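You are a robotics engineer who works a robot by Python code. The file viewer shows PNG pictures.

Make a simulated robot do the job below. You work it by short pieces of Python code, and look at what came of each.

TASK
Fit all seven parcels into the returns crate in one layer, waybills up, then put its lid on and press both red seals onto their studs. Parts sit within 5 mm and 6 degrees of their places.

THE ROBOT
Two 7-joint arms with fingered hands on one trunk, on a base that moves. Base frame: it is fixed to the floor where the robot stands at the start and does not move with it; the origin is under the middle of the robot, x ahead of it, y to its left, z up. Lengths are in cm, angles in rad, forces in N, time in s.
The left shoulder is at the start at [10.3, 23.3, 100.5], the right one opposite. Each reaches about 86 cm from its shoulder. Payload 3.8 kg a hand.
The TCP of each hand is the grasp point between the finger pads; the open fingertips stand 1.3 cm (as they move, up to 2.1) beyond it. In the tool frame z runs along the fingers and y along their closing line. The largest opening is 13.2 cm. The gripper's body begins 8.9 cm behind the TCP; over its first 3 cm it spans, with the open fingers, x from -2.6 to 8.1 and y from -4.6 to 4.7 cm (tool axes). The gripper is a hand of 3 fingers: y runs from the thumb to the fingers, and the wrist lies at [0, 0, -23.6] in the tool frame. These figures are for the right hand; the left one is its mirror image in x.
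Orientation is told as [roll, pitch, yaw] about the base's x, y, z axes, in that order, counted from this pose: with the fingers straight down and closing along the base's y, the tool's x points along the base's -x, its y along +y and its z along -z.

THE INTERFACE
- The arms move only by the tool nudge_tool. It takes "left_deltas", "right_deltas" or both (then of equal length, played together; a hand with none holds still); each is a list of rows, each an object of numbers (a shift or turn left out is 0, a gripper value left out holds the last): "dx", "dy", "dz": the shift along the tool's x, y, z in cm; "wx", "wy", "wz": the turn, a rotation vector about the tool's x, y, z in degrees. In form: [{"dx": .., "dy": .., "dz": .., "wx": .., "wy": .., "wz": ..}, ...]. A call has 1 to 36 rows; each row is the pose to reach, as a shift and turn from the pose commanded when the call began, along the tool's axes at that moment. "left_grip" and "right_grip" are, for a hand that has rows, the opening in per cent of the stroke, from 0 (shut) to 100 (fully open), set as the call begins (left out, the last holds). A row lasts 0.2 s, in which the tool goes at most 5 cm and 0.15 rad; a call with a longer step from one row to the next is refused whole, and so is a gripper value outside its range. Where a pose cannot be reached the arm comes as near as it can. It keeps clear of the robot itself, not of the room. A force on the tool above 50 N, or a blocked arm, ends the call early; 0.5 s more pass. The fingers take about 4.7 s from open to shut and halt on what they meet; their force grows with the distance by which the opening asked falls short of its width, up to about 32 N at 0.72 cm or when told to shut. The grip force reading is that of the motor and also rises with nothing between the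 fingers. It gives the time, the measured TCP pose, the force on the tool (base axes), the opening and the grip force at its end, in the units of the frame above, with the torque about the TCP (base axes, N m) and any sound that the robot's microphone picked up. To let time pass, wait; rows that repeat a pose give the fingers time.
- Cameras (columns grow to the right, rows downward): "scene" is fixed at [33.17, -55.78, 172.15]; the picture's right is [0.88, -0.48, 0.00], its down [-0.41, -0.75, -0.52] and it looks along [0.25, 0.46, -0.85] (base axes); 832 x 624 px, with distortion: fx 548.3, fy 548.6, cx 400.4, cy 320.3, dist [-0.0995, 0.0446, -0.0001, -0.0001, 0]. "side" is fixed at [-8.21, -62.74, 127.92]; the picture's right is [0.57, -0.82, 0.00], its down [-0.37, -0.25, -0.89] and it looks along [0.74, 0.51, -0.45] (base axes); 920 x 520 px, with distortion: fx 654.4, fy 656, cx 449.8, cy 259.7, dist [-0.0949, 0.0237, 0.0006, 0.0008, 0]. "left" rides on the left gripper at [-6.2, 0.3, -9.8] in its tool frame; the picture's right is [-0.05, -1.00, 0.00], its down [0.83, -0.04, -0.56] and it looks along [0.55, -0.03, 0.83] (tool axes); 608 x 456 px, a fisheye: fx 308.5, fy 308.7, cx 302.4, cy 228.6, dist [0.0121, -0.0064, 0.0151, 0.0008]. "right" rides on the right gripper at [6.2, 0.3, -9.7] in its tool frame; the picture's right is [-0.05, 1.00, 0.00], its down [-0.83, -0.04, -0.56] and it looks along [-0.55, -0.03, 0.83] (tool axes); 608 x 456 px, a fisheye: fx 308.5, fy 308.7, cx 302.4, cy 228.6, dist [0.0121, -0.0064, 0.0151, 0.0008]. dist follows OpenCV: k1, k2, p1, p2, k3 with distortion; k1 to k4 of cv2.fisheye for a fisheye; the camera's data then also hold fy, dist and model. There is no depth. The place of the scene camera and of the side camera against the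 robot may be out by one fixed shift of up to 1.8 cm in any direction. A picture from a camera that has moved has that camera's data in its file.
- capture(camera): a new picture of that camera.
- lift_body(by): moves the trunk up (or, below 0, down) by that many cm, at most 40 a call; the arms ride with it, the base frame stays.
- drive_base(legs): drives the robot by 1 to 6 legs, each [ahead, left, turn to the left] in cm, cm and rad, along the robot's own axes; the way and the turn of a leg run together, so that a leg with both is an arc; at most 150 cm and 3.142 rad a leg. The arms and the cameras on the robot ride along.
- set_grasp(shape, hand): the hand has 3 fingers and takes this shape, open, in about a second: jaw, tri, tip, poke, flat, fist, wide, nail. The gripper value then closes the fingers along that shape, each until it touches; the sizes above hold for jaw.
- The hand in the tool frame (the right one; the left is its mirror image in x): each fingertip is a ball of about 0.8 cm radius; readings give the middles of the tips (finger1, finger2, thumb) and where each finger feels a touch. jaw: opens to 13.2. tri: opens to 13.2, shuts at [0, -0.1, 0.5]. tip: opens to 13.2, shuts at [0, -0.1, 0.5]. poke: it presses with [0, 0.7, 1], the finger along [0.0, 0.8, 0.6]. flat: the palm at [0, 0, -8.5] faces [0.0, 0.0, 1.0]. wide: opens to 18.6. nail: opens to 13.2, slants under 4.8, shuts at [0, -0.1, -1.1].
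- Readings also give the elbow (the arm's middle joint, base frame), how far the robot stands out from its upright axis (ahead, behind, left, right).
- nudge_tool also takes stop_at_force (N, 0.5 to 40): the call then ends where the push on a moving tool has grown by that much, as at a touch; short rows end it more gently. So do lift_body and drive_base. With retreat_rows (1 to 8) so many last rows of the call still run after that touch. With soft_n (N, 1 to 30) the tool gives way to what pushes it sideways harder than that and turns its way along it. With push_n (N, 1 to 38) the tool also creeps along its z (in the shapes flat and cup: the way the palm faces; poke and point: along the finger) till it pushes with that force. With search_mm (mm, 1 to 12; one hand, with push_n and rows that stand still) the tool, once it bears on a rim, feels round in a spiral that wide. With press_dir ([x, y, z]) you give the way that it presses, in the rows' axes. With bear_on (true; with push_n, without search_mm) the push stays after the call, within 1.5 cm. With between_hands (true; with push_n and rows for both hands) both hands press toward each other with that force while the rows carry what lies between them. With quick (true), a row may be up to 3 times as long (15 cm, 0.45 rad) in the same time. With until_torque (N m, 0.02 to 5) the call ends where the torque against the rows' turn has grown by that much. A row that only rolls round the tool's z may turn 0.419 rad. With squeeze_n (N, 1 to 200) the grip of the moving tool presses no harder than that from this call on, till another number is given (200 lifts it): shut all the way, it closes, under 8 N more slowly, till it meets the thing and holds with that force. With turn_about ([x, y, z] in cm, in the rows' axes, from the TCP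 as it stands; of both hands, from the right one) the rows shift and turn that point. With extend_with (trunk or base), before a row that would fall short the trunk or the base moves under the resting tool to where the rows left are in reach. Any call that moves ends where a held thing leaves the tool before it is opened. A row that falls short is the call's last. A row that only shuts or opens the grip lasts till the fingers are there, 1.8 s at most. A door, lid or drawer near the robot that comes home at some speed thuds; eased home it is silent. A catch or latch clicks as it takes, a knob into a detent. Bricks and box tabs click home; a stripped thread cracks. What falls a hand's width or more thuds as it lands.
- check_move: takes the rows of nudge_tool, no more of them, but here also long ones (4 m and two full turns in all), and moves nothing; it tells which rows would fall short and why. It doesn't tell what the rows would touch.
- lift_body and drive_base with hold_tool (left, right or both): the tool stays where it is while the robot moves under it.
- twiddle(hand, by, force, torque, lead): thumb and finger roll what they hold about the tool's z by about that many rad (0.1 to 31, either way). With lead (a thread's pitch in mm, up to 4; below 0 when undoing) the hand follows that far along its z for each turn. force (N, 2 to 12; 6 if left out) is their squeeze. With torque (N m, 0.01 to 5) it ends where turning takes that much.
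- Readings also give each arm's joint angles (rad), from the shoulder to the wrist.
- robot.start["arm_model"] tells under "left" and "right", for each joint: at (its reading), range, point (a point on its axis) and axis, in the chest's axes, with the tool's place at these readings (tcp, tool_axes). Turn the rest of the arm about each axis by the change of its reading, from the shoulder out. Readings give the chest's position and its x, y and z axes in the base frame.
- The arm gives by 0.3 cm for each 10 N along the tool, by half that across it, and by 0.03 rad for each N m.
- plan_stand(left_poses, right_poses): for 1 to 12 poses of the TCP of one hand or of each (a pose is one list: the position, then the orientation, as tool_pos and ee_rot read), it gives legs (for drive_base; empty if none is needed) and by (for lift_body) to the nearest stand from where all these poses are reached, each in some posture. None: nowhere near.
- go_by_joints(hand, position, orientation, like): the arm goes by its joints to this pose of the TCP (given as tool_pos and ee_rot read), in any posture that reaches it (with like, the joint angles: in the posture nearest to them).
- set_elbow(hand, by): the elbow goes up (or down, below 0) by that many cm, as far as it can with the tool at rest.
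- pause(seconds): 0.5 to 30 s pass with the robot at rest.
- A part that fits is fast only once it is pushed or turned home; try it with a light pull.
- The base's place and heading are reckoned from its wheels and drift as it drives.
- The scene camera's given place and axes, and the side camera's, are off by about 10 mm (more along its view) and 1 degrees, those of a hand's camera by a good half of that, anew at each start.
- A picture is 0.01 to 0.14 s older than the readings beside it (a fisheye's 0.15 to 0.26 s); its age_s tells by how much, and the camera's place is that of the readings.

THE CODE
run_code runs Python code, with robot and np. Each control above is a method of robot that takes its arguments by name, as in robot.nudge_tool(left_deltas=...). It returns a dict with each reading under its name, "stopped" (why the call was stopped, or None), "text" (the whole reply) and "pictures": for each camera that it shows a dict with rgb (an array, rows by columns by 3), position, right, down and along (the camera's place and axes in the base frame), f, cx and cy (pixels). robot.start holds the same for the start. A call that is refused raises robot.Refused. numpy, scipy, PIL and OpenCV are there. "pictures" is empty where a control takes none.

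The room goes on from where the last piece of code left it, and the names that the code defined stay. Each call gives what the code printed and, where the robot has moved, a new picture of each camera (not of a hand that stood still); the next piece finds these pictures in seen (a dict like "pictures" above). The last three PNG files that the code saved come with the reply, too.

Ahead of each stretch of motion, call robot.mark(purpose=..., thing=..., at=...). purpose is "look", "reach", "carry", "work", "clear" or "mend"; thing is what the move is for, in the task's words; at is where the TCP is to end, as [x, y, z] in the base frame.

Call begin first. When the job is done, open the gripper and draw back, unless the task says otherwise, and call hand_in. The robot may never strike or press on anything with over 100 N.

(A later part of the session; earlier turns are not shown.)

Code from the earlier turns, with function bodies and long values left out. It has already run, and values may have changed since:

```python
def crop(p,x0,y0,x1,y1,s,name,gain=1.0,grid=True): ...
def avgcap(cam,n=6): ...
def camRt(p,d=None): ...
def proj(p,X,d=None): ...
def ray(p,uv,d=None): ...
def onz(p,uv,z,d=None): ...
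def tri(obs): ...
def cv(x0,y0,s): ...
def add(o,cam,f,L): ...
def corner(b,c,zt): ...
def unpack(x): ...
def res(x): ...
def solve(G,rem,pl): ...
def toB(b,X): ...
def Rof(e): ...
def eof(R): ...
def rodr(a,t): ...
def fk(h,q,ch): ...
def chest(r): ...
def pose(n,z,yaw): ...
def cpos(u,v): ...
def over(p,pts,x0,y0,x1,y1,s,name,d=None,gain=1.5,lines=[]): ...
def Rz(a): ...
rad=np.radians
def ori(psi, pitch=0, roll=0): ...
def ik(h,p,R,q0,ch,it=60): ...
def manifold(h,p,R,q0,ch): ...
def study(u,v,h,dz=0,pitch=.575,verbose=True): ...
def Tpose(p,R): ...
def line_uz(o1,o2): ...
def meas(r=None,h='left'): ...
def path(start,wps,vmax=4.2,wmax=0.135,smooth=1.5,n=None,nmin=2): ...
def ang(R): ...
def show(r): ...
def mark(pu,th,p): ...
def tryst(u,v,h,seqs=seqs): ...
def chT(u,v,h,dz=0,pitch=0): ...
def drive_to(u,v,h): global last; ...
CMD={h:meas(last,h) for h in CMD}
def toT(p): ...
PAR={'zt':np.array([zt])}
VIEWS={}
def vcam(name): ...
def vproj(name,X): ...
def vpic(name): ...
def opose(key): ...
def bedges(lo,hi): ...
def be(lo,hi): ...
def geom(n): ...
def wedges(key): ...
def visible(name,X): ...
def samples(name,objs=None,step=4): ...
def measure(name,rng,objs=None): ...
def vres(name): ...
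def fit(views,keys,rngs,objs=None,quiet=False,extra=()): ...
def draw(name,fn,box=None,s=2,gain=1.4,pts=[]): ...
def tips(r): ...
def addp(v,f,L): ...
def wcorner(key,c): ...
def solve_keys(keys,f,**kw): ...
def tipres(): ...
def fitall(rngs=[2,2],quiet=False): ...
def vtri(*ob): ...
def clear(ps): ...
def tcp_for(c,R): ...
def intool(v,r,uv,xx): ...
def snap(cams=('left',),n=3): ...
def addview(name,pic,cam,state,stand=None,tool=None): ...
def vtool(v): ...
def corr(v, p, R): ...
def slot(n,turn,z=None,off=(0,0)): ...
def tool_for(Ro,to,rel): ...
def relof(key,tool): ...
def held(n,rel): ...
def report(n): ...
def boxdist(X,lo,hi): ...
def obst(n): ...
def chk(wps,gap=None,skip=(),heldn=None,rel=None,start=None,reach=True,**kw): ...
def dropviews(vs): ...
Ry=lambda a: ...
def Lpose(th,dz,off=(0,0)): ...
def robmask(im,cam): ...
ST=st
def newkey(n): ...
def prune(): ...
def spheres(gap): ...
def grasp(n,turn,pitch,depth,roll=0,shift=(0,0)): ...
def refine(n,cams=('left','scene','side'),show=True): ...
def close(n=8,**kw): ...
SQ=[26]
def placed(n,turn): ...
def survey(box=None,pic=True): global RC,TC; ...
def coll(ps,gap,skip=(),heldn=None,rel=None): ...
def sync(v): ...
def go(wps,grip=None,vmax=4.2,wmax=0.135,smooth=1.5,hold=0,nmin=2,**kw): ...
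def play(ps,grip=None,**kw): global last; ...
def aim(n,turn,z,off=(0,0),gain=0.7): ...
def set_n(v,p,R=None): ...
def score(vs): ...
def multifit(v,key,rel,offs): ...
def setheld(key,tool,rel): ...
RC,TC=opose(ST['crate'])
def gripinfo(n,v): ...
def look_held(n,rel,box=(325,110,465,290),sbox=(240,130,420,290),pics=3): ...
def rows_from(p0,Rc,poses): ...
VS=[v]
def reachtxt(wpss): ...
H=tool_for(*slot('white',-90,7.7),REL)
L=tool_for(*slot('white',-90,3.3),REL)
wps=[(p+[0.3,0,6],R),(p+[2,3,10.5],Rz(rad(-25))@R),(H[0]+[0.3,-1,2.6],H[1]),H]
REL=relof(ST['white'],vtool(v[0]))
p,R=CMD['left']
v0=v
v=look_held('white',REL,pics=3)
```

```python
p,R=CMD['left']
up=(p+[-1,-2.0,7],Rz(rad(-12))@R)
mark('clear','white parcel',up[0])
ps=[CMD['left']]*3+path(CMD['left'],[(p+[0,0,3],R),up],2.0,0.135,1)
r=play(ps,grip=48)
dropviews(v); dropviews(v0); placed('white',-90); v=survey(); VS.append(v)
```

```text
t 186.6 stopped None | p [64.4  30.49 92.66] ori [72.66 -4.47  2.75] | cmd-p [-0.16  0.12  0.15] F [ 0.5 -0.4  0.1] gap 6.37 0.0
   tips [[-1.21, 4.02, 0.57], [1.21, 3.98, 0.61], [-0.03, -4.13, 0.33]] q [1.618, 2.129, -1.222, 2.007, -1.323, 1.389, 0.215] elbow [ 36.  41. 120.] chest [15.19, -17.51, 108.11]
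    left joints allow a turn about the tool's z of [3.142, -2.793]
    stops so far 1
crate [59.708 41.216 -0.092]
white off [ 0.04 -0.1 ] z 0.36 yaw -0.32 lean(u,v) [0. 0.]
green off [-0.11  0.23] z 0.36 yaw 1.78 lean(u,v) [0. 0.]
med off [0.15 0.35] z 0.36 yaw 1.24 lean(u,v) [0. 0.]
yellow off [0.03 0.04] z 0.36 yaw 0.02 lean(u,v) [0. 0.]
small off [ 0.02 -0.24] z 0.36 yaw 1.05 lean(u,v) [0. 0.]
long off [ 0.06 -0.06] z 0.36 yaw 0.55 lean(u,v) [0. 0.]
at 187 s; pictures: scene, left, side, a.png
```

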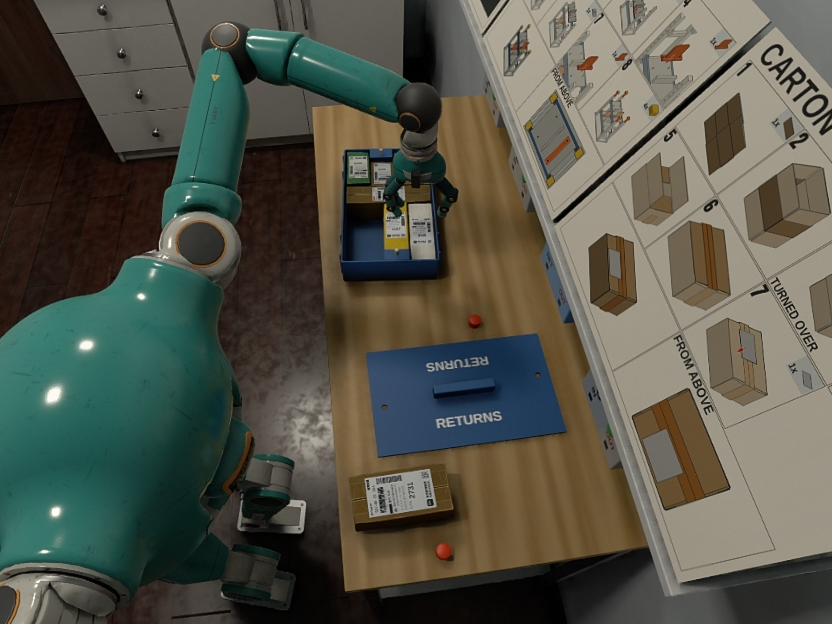

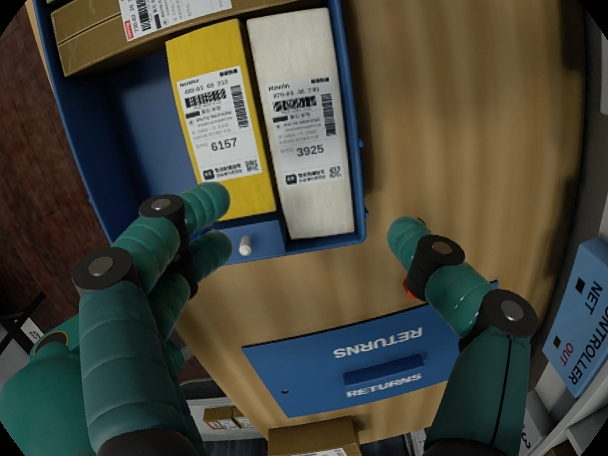

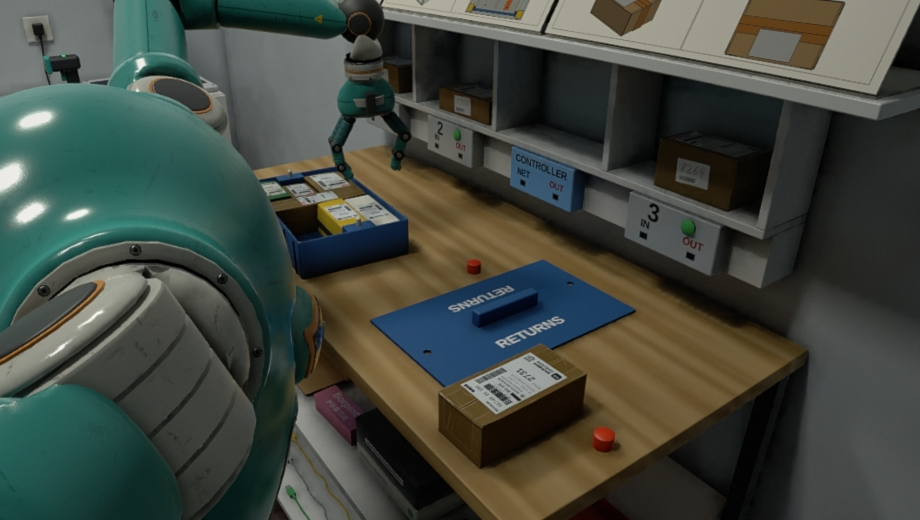

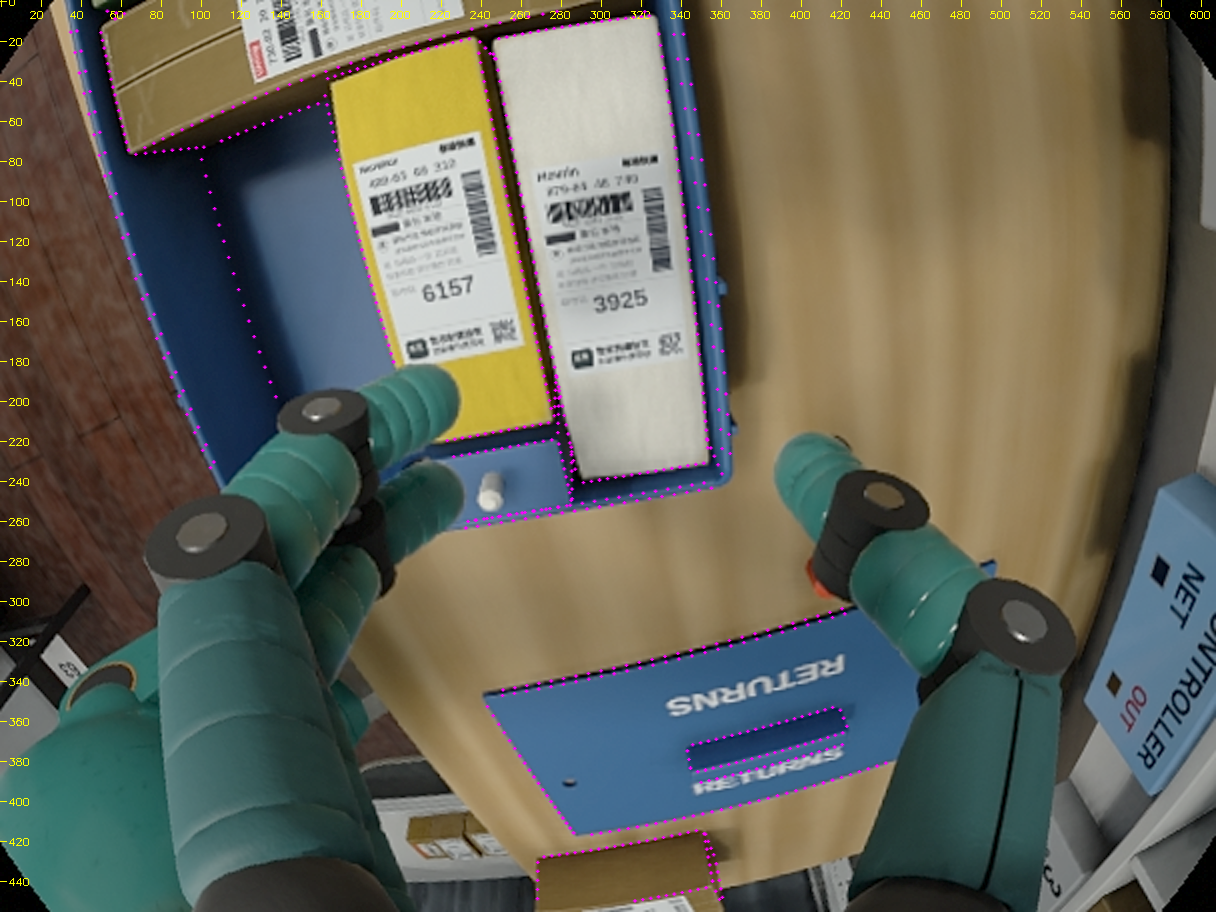

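```python
sync(v[0])
for n in ('green','med','small'): PAR[ST[n]]=PAR[VIEWS[VS[0][0]]['st'][n]].copy() if 'st' in VIEWS[VS[0][0]] else PAR[ST[n]]
print(VIEWS[VS[0][0]].keys())
for n in ('green','med','small'): report(n)
for pitch,roll,turn in ((0,-3,90),(-6,-3,90),(0,3,-90)):
    G=grasp('big',0,pitch,1.05,roll); rel=relof(ST['big'],G)
    pre=(G[0]+[0,0,3.8],G[1])
    print('pitch',pitch,G[0],ang(G[1]))
    w1=[(np.array([56.5,-11,91.]),ori(10,pitch,roll)),pre,G]
    chk(w1,gap=9.4,skip=('big',),smooth=3)
    H=tool_for(*slot('big',turn,7.8),rel); L=tool_for(*slot('big',turn,3.1),rel)
    print(H[0],ang(H[1]))
    w2=[(G[0]+[0.5,1,5],G[1]),(np.array([58,5,93.]),Rz(rad(turn*.45))@G[1]),(H[0]+[0,-1,2.6],H[1]),H,L]
    chk(w2,gap=6.9,heldn='big',rel=rel,start=G,vmax=3,reach=False)
    print(reachtxt(w1+w2))
```

```text
sync: cmd ori [72.802 -4.128  2.765] vis [72.886 -4.417  2.764]
dict_keys(['p', 'cam', 'state', 'stand', 'mask', 'im', 'tool', 'R0', 't0', 'cmd', 'obs'])
green off [-0.11  0.23] z 0.36 yaw 1.78 lean(u,v) [0. 0.]
med off [0.15 0.35] z 0.36 yaw 1.24 lean(u,v) [0. 0.]
small off [ 0.02 -0.24] z 0.36 yaw 1.05 lean(u,v) [0. 0.]
pitch 0 [ 54.678 -18.681  83.002] [ 1.612  0.    -3.   ]
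16 {} every row is in reach
[53.786 33.931 90.802] [84.708  0.    -3.   ]
24 {'held-table': (0.36, 0), 'held-crate': (0.3, 56), 'held-yellow': (0.4, 59), 'held-long': (0.24, 58), 'hand-crate': (0.44, 59), 'hand-yellow': (0.52, 59)} 
every row is in reach
pitch -6 [ 54.627 -18.682  83.   ] [ 1.612 -6.    -3.   ]
16 {} every row is in reach
[53.781 33.881 90.8  ] [84.708 -6.    -3.   ]
24 {'held-table': (0.36, 0), 'held-crate': (0.3, 56), 'held-yellow': (0.4, 59), 'held-long': (0.24, 58), 'hand-crate': (0.31, 59), 'hand-yellow': (0.52, 59)} 
every row is in reach
pitch 0 [ 54.676 -18.631  82.997] [1.612 0.    3.   ]
16 {} every row is in reach
[53.885 33.922 90.797] [-95.292   0.      3.   ]
24 {'held-table': (0.36, 0), 'held-crate': (0.3, 56), 'held-yellow': (0.4, 59), 'held-long': (0.24, 58), 'hand-crate': (0.43, 59), 'hand-yellow': (0.52, 59)} 
every row is in reach
at 187 s; pictures: scene, side
```

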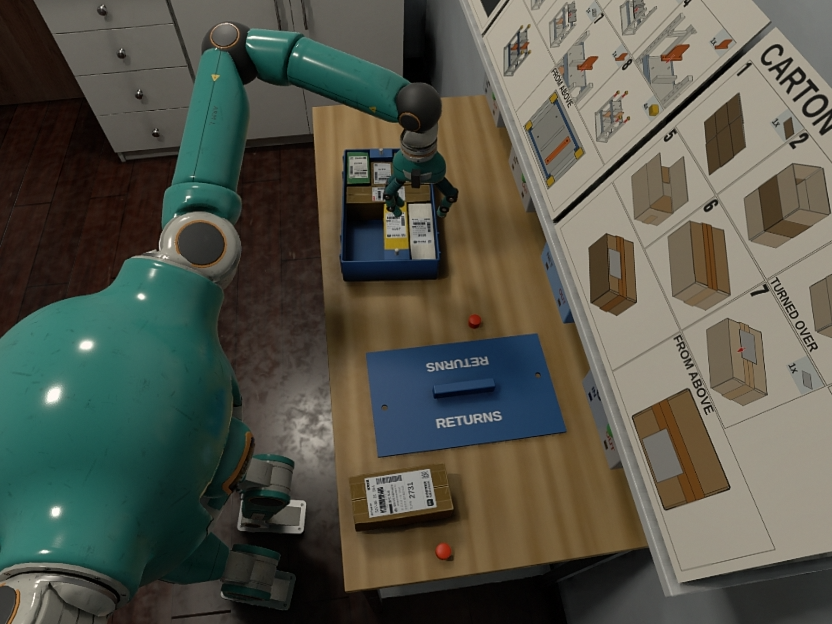

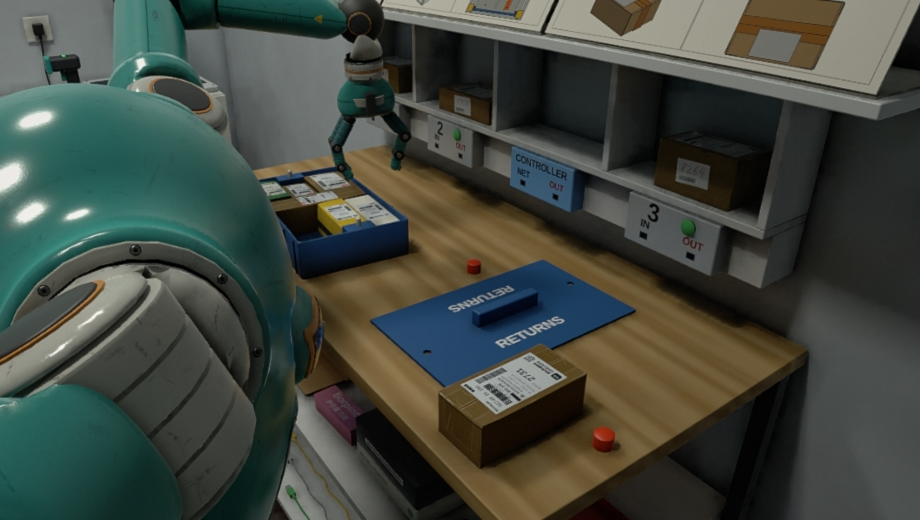

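```python
for n in ('green','med','small','long'): PAR[ST[n]]=PAR[VIEWS[VS[0][0]]['state'][n]].copy()
G=grasp('big',0,-3,1.05,-3); pre=(G[0]+[0,0,3.8],G[1])
mark('reach','big parcel',G[0])
r=go([(np.array([56.3,-12,91.]),ori(10,-3,-2.5)),pre],grip=72,vmax=4,smooth=3)
v=refine('big'); sync(v[0]); print(PAR[ST['big']]); gripinfo('big',v[0]); VS.append(v)
```

```text
t 190.0 stopped None | p [ 54.73 -18.83  86.82] ori [ 1.32 -3.27 -3.21] | cmd-p [-0.07  0.15 -0.02] F [-0.8  0.5 -0.1] gap 9.39 0.1
   tips [[-1.2, 5.45, 0.65], [1.22, 5.55, 0.63], [-0.02, -5.63, 0.38]] q [1.962, 0.649, -1.258, 1.983, -1.569, 1.665, 0.422] elbow [ 62.   8. 110.] chest [15.1, -17.52, 108.16]
    left joints allow a turn about the tool's z of [3.316, -2.443]
    stops so far 1
{'l54': (239, 0.3), 'scene54': (550, 0.28), 'side54': (644, 0.25)}
big.0 [ 54.651 -18.711   0.028] +- [0.018 0.015 0.002]
vis-cmd [ 0.123 -0.1    0.238] [ 1.622 -3.143 -3.43 ]
sync: cmd ori [ 1.732 -2.991 -2.877] vis [ 1.622 -3.143 -3.43 ]
[ 54.651 -18.711   0.028]
tips in parcel (x,y,depth) [[1.34, 5.4, 3.21], [-1.08, 5.5, 3.11], [0.18, -5.67, 2.76]]
at 190 s; pictures: scene, left, side, a.png
```

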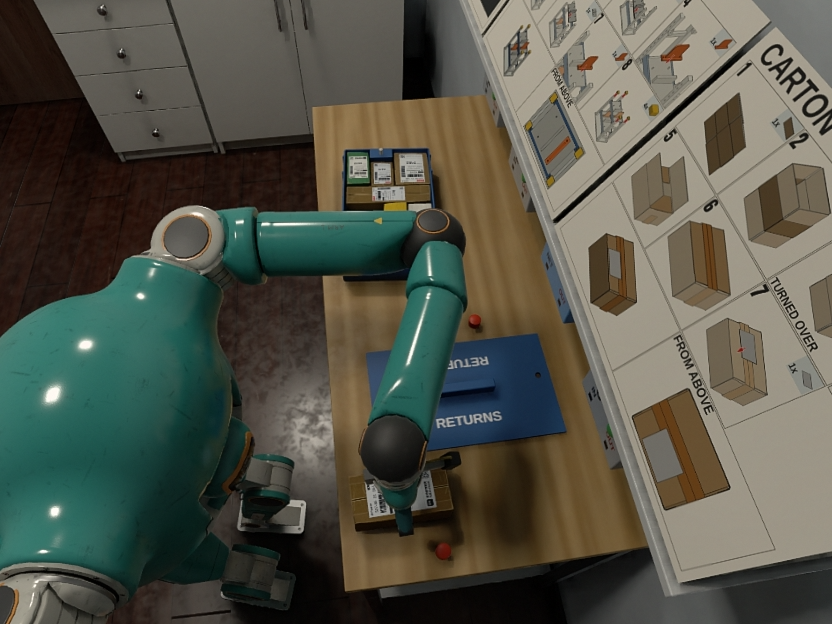

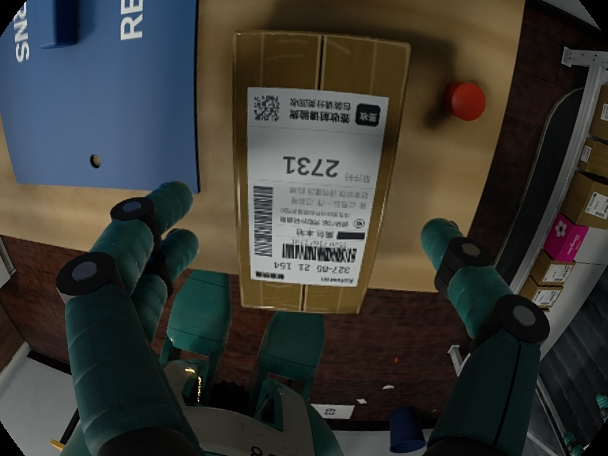

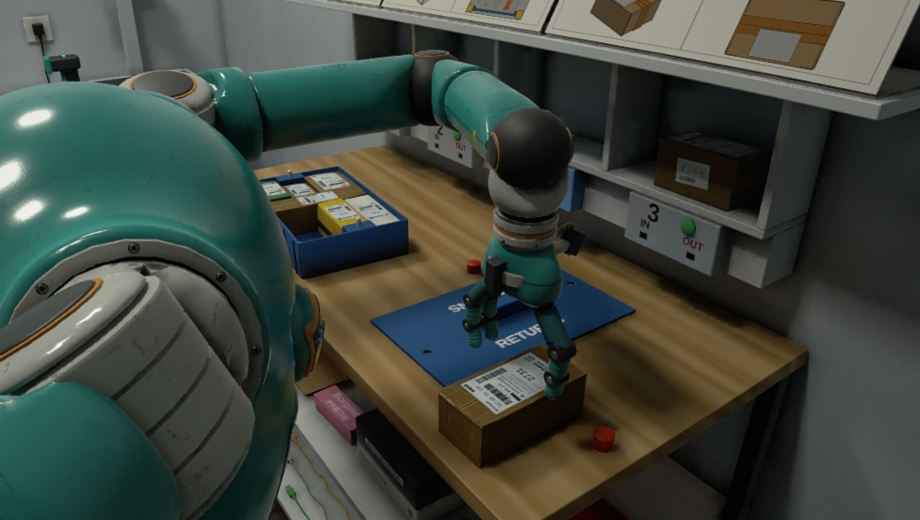

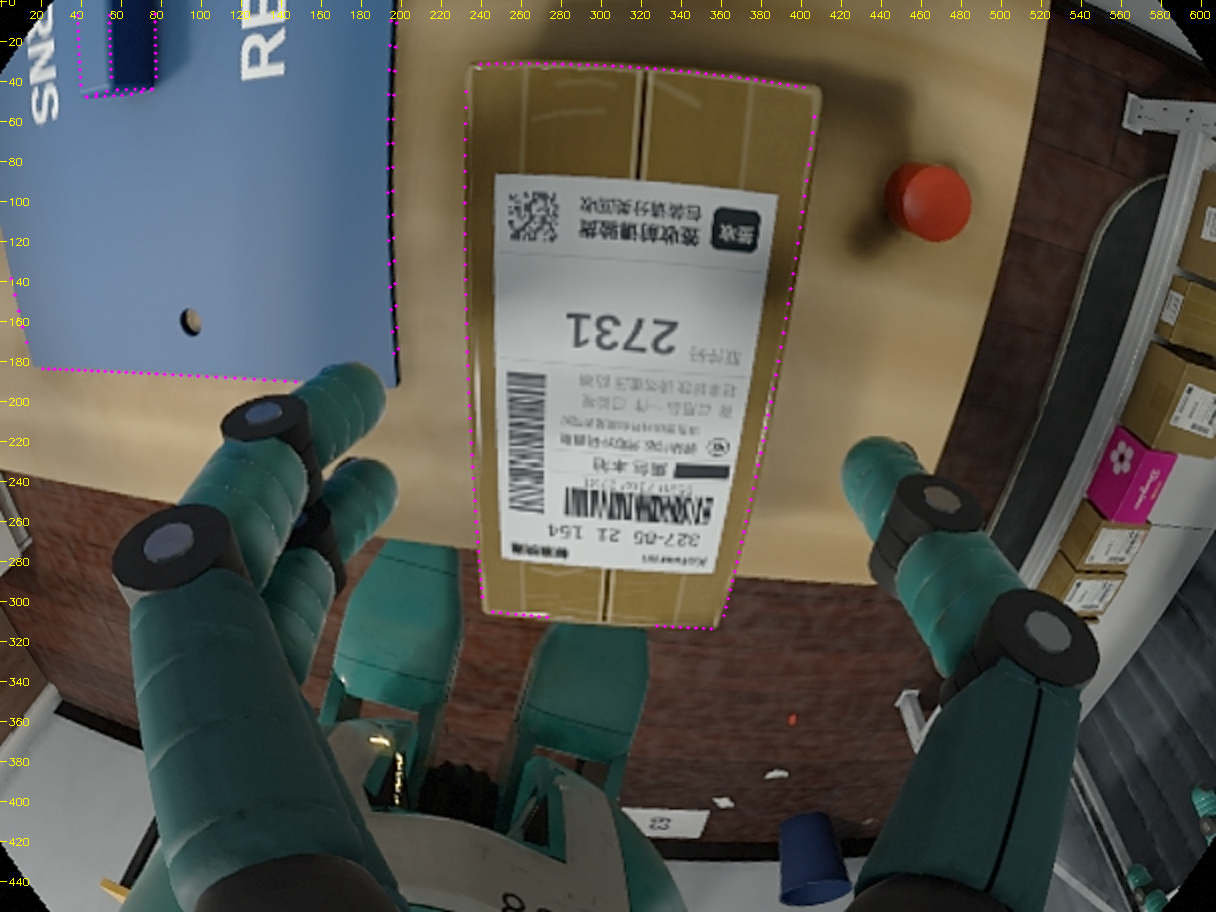

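```python
G=grasp('big',0,-3,1.1,-3)
r=go([G],vmax=1.2,smooth=0)
v=refine('big',show=False); sync(v[0]); gripinfo('big',v[0]); VS.append(v)
e=G[0]-CMD['left'][0]; print('err',e)
tg=(CMD['left'][0]+(0.7*e if np.abs(e).max()>0.2 else 0),CMD['left'][1])
r=play([tg]*2,grip=0)
if r['left_finger_force']<0.85*SQ[0]: r=play([CMD['left']]*3)
if r['left_finger_force']<0.85*SQ[0]: r=play([CMD['left']]*2)
k=newkey('big'); v=refine('big'); REL=relof(k,vtool(v[0])); sync(v[0]); gripinfo('big',v[0])
```

```text
t 191.5 stopped None | p [ 54.43 -18.69  82.69] ori [ 1.44 -3.15 -3.09] | cmd-p [ 0.19 -0.    0.26] F [-0.5  0.5 -0.2] gap 9.39 0.0
   tips [[-1.2, 5.45, 0.65], [1.22, 5.55, 0.63], [-0.02, -5.63, 0.38]] q [1.897, 0.632, -1.316, 1.988, -1.66, 1.618, 0.431] elbow [ 62.   9. 107.] chest [15.11, -17.51, 108.16]
    left joints allow a turn about the tool's z of [3.316, -2.618]
    stops so far 1
{'l55': (182, 0.28), 'scene55': (565, 0.26), 'side55': (646, 0.26)}
big.0 [ 54.663 -18.708   0.031] +- [0.018 0.015 0.002]
vis-cmd [-0.155 -0.153  0.066] [ 1.513 -3.042 -3.168]
sync: cmd ori [ 1.62  -2.956 -2.98 ] vis [ 1.513 -3.042 -3.168]
tips in parcel (x,y,depth) [[1.04, 5.35, -0.84], [-1.37, 5.46, -0.94], [-0.16, -5.73, -1.24]]
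err [ 0.155  0.153 -0.066]
t 193.5 stopped None | p [ 54.43 -18.69  82.66] ori [ 1.44 -3.15 -3.09] | cmd-p [ 0.04 -0.15  0.36] F [-0.8  0.2 -0.8] gap 6.83 25.5
   tips [[-1.13, 4.3, 0.54], [1.2, 4.21, 0.49], [-0.01, -4.35, 0.39]] q [1.895, 0.632, -1.316, 1.988, -1.662, 1.618, 0.431] elbow [ 62.   9. 107.] chest [15.11, -17.52, 108.15]
    left_mean force [0.09, 0.04, 0.1]
    left_touch [[-1.22, 3.82, 0.54], [1.07, 3.78, 0.48], [0.02, -3.71, 0.36]]
    right_mean force [0.11, 0.09, 0.1]
    left joints allow a turn about the tool's z of [3.316, -2.618]
    stops so far 1
{'l56': (180, 0.3), 'scene56': (571, 0.26), 'side56': (641, 0.24)}
big.k56 [ 54.661 -18.852   0.027] +- [0.018 0.016 0.002]
vis-cmd [ 0.     0.014 -0.237] [ 1.521 -3.076 -3.138]
sync: cmd ori [ 1.605 -2.974 -3.003] vis [ 1.521 -3.076 -3.138]
tips in parcel (x,y,depth) [[0.96, 4.35, -1.03], [-1.37, 4.26, -1.11], [-0.15, -4.29, -1.42]]
at 194 s; pictures: scene, left, side, a.png
```

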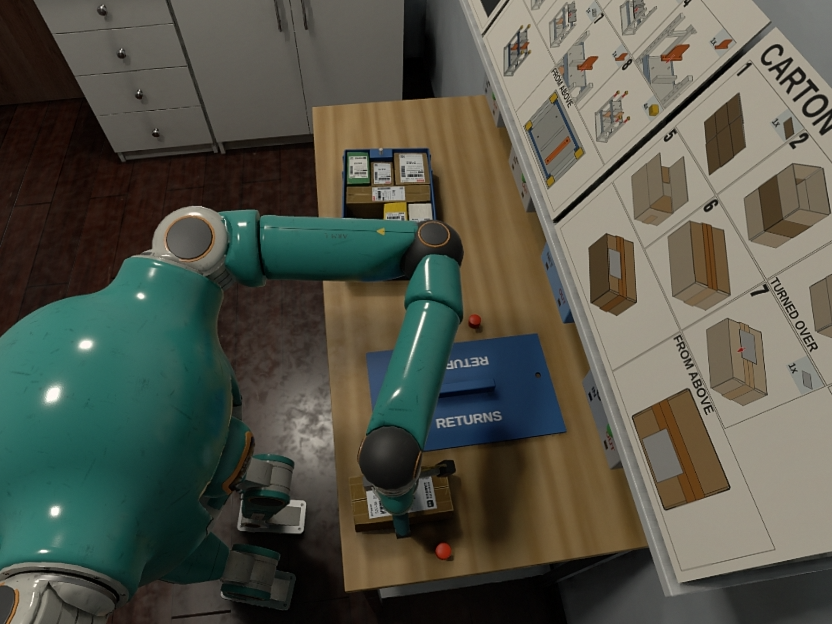

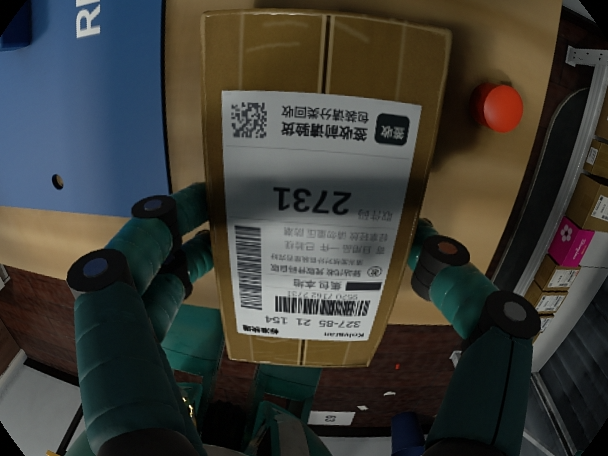

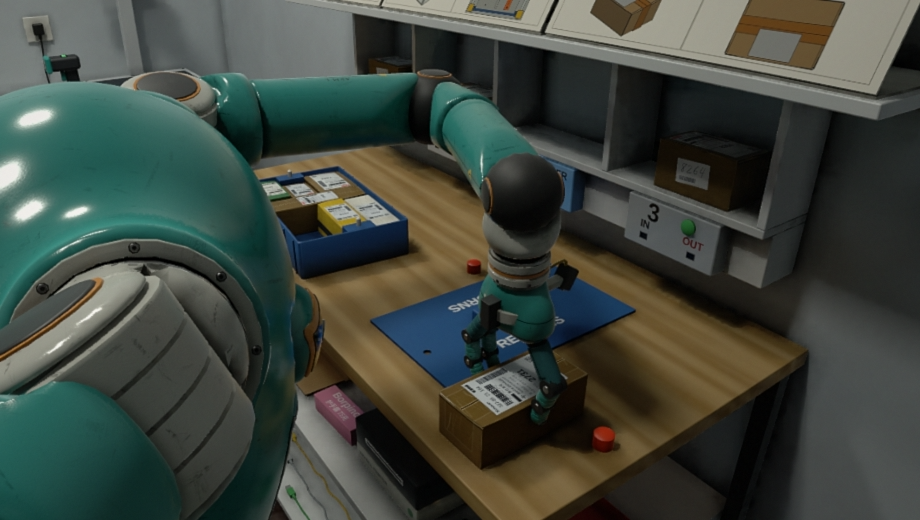

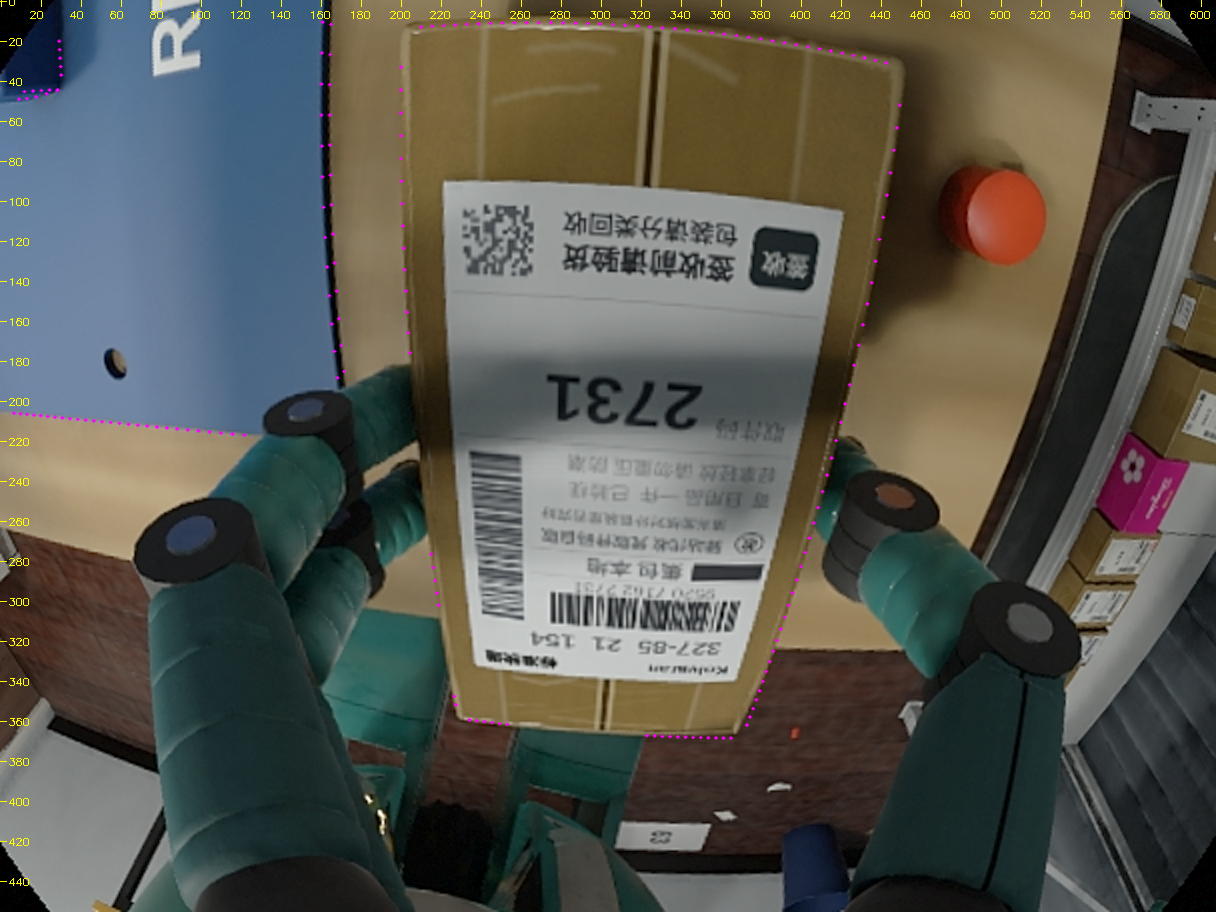

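```python
VS.append(v)
p,R=CMD['left']
H=tool_for(*slot('big',90,7.8),REL); L=tool_for(*slot('big',90,3.1),REL)
wps=[(p+[0.4,0.6,4.5],R),(np.array([57.5,-3,p[2]+7.5]),Rz(rad(25))@R),(np.array([56.3,15,p[2]+10.3]),Rz(rad(60))@R),(H[0]+[0,-1.2,2.4],H[1]),H]
chk(wps,heldn='big',rel=REL,vmax=2.4,wmax=0.12,smooth=2)
mark('carry','big parcel',L[0])
r=go(wps,vmax=2.4,wmax=0.12,smooth=2)
v=look_held('big',REL)
```

```text
27 {'held-table': (0.31, 0), 'held-crate': (1.34, 59), 'held-yellow': (1.89, 59), 'held-long': (2.07, 59)} every row is in reach
t 199.4 stopped None | p [53.87 33.93 90.83] ori [84.34 -3.32 -3.15] | cmd-p [-0.11 -0.19 -0.25] F [ 0.3  0.2 -3.5] gap 6.82 25.7
   tips [[-1.13, 4.3, 0.54], [1.2, 4.21, 0.49], [-0.01, -4.35, 0.39]] q [1.639, 2.398, -1.396, 2.201, -1.276, 1.361, 0.297] elbow [ 27.  41. 122.] chest [15.13, -17.51, 108.12]
    left_touch [[-1.16, 3.86, 0.47], [1.15, 3.79, 0.53], [0.02, -3.74, 0.38]]
    left joints allow a turn about the tool's z of [3.316, -2.793]
    stops so far 1
[(1337, [-0.04, 0.2, 0.03]), (1337, [-0.04, 0.2, 0.03]), (1337, [-0.04, 0.2, 0.03]), (1337, [-0.04, 0.2, 0.03]), (1337, [-0.04, 0.2, 0.03])]
big off [0.04 0.41] z 8.08 yaw -0.27 lean(u,v) [ 0.3 -0.4]
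in-hand change [-0.081 -0.037 -0.081] [-0.171 -0.241 -0.072] vis-meas [-0.076  0.128 -0.055]
at 199 s; pictures: scene, left, side, a.png, b.png, c.png
```

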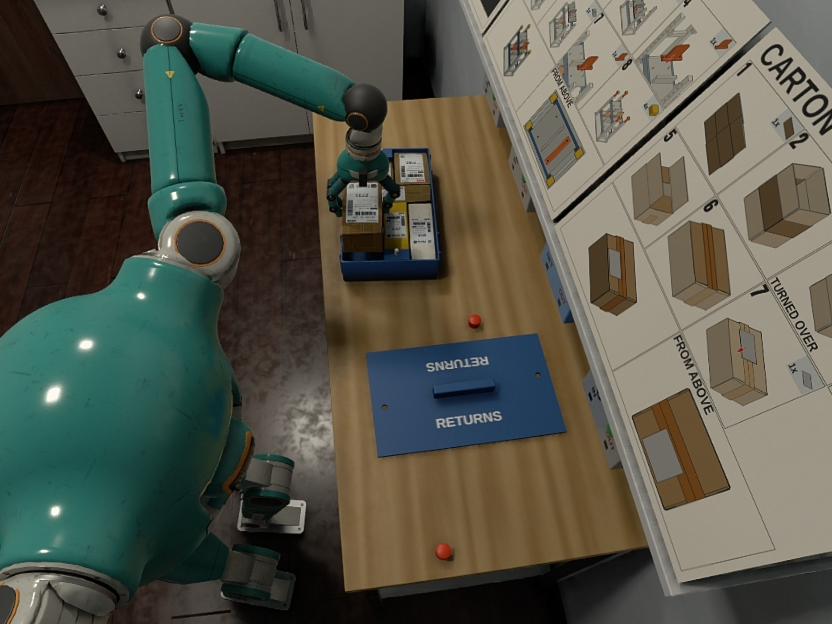

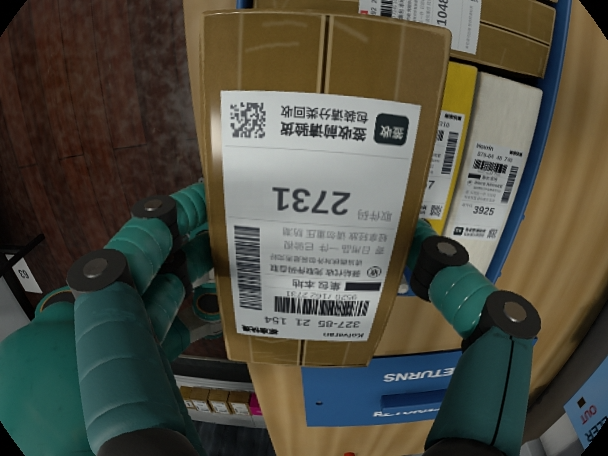

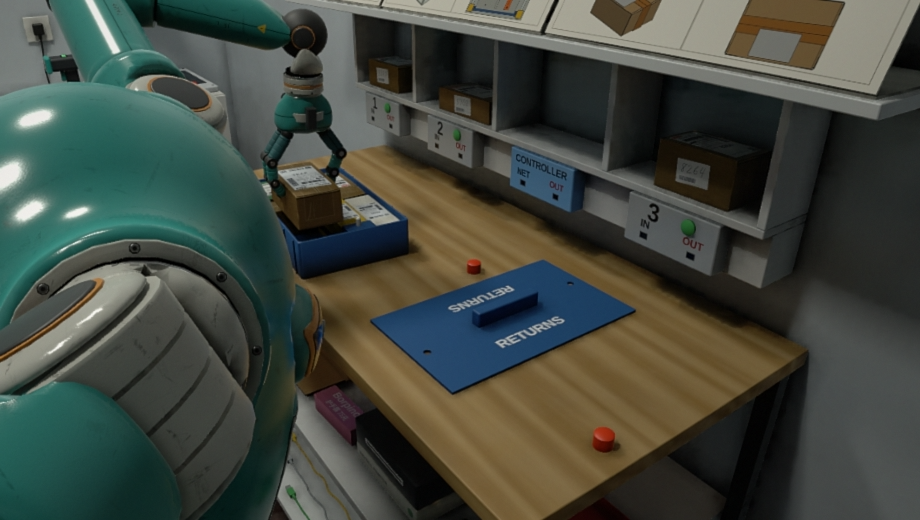

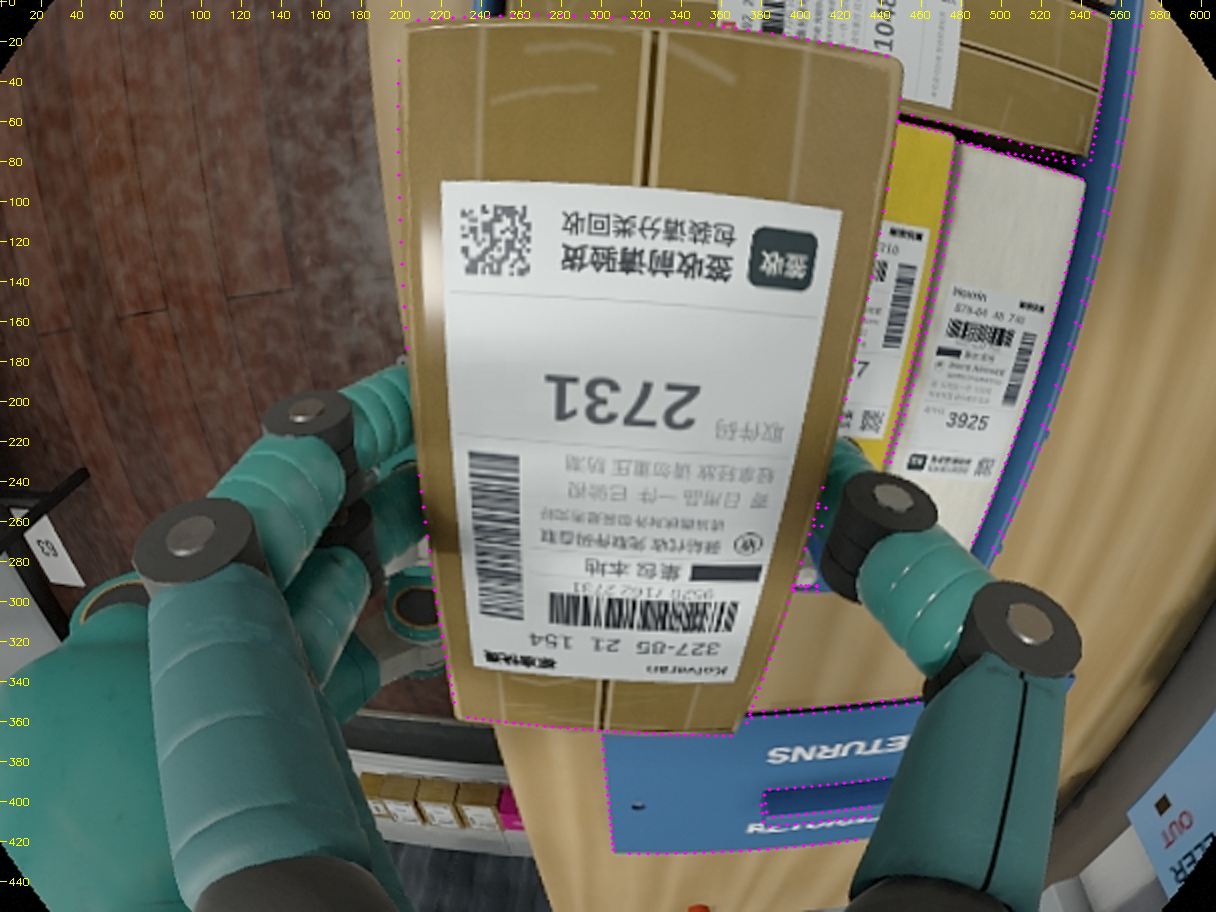

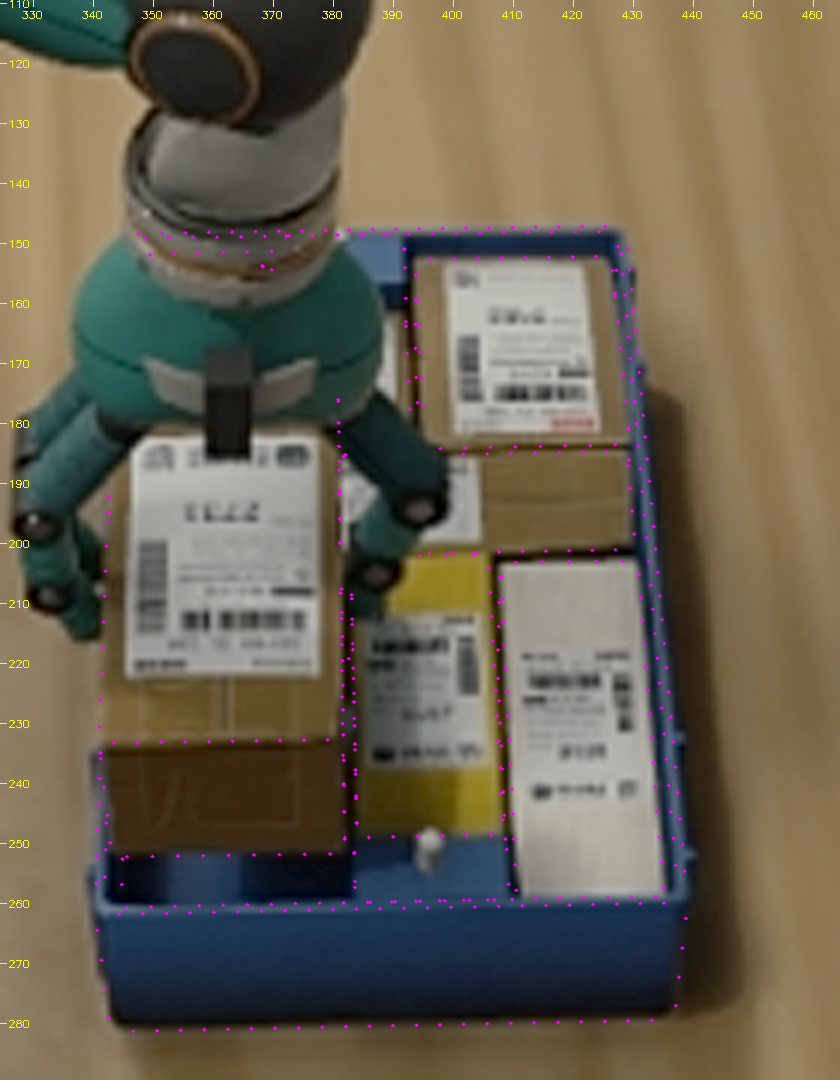

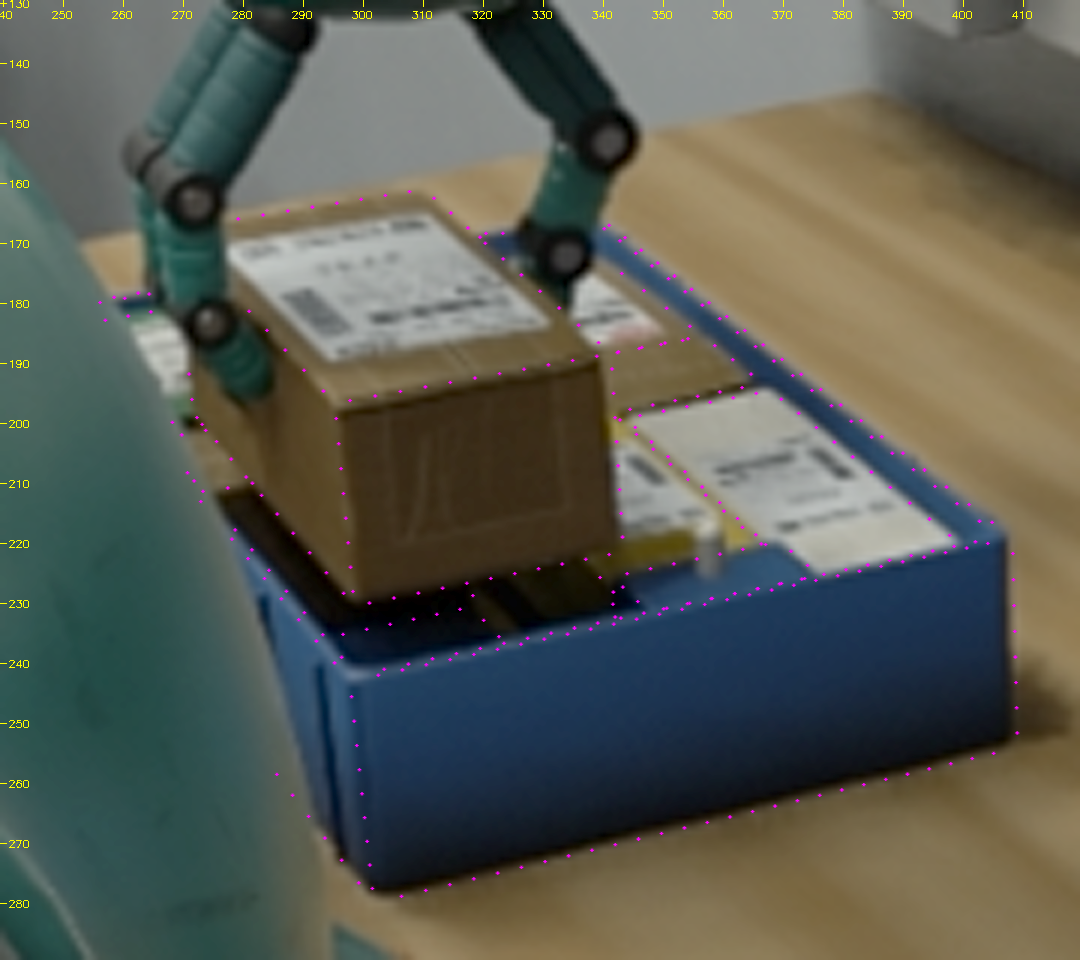

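```python
sync(v[0])
r=go([aim('big',90,7.0,(0.03,0.0),0.8)],vmax=.5,smooth=0,stop_at_force=4)
v0=v; v=look_held('big',REL,pics=3)
```

```text
sync: cmd ori [84.579 -3.212 -3.17 ] vis [84.319 -3.264 -3.244]
t 200.7 stopped None | p [53.73 33.56 89.72] ori [84.63 -3.15 -2.98] | cmd-p [ 0.    0.12 -0.02] F [ 0.6  0.6 -3.2] gap 6.82 26.6
   tips [[-1.13, 4.3, 0.54], [1.2, 4.21, 0.49], [-0.01, -4.35, 0.39]] q [1.625, 2.393, -1.419, 2.218, -1.292, 1.319, 0.314] elbow [ 27.  41. 122.] chest [15.14, -17.52, 108.12]
    left_touch [[-1.13, 3.84, 0.46], [1.08, 3.83, 0.54], [-0.01, -3.74, 0.41]]
    left joints allow a turn about the tool's z of [3.316, -2.793]
    stops so far 1
[(1336, [0.06, 0.13, 0.08]), (1336, [0.06, 0.13, 0.08]), (1336, [0.06, 0.13, 0.08]), (1336, [0.06, 0.13, 0.08]), (1336, [0.06, 0.13, 0.08])]
big off [ 0.05 -0.05] z 7.02 yaw -0.13 lean(u,v) [ 0.  -0.3]
in-hand change [-0.026 -0.006 -0.011] [-0.267 -0.386  0.225] vis-meas [0.046 0.113 0.065]
at 201 s; pictures: scene, left, side, a.png, b.png, c.png
```

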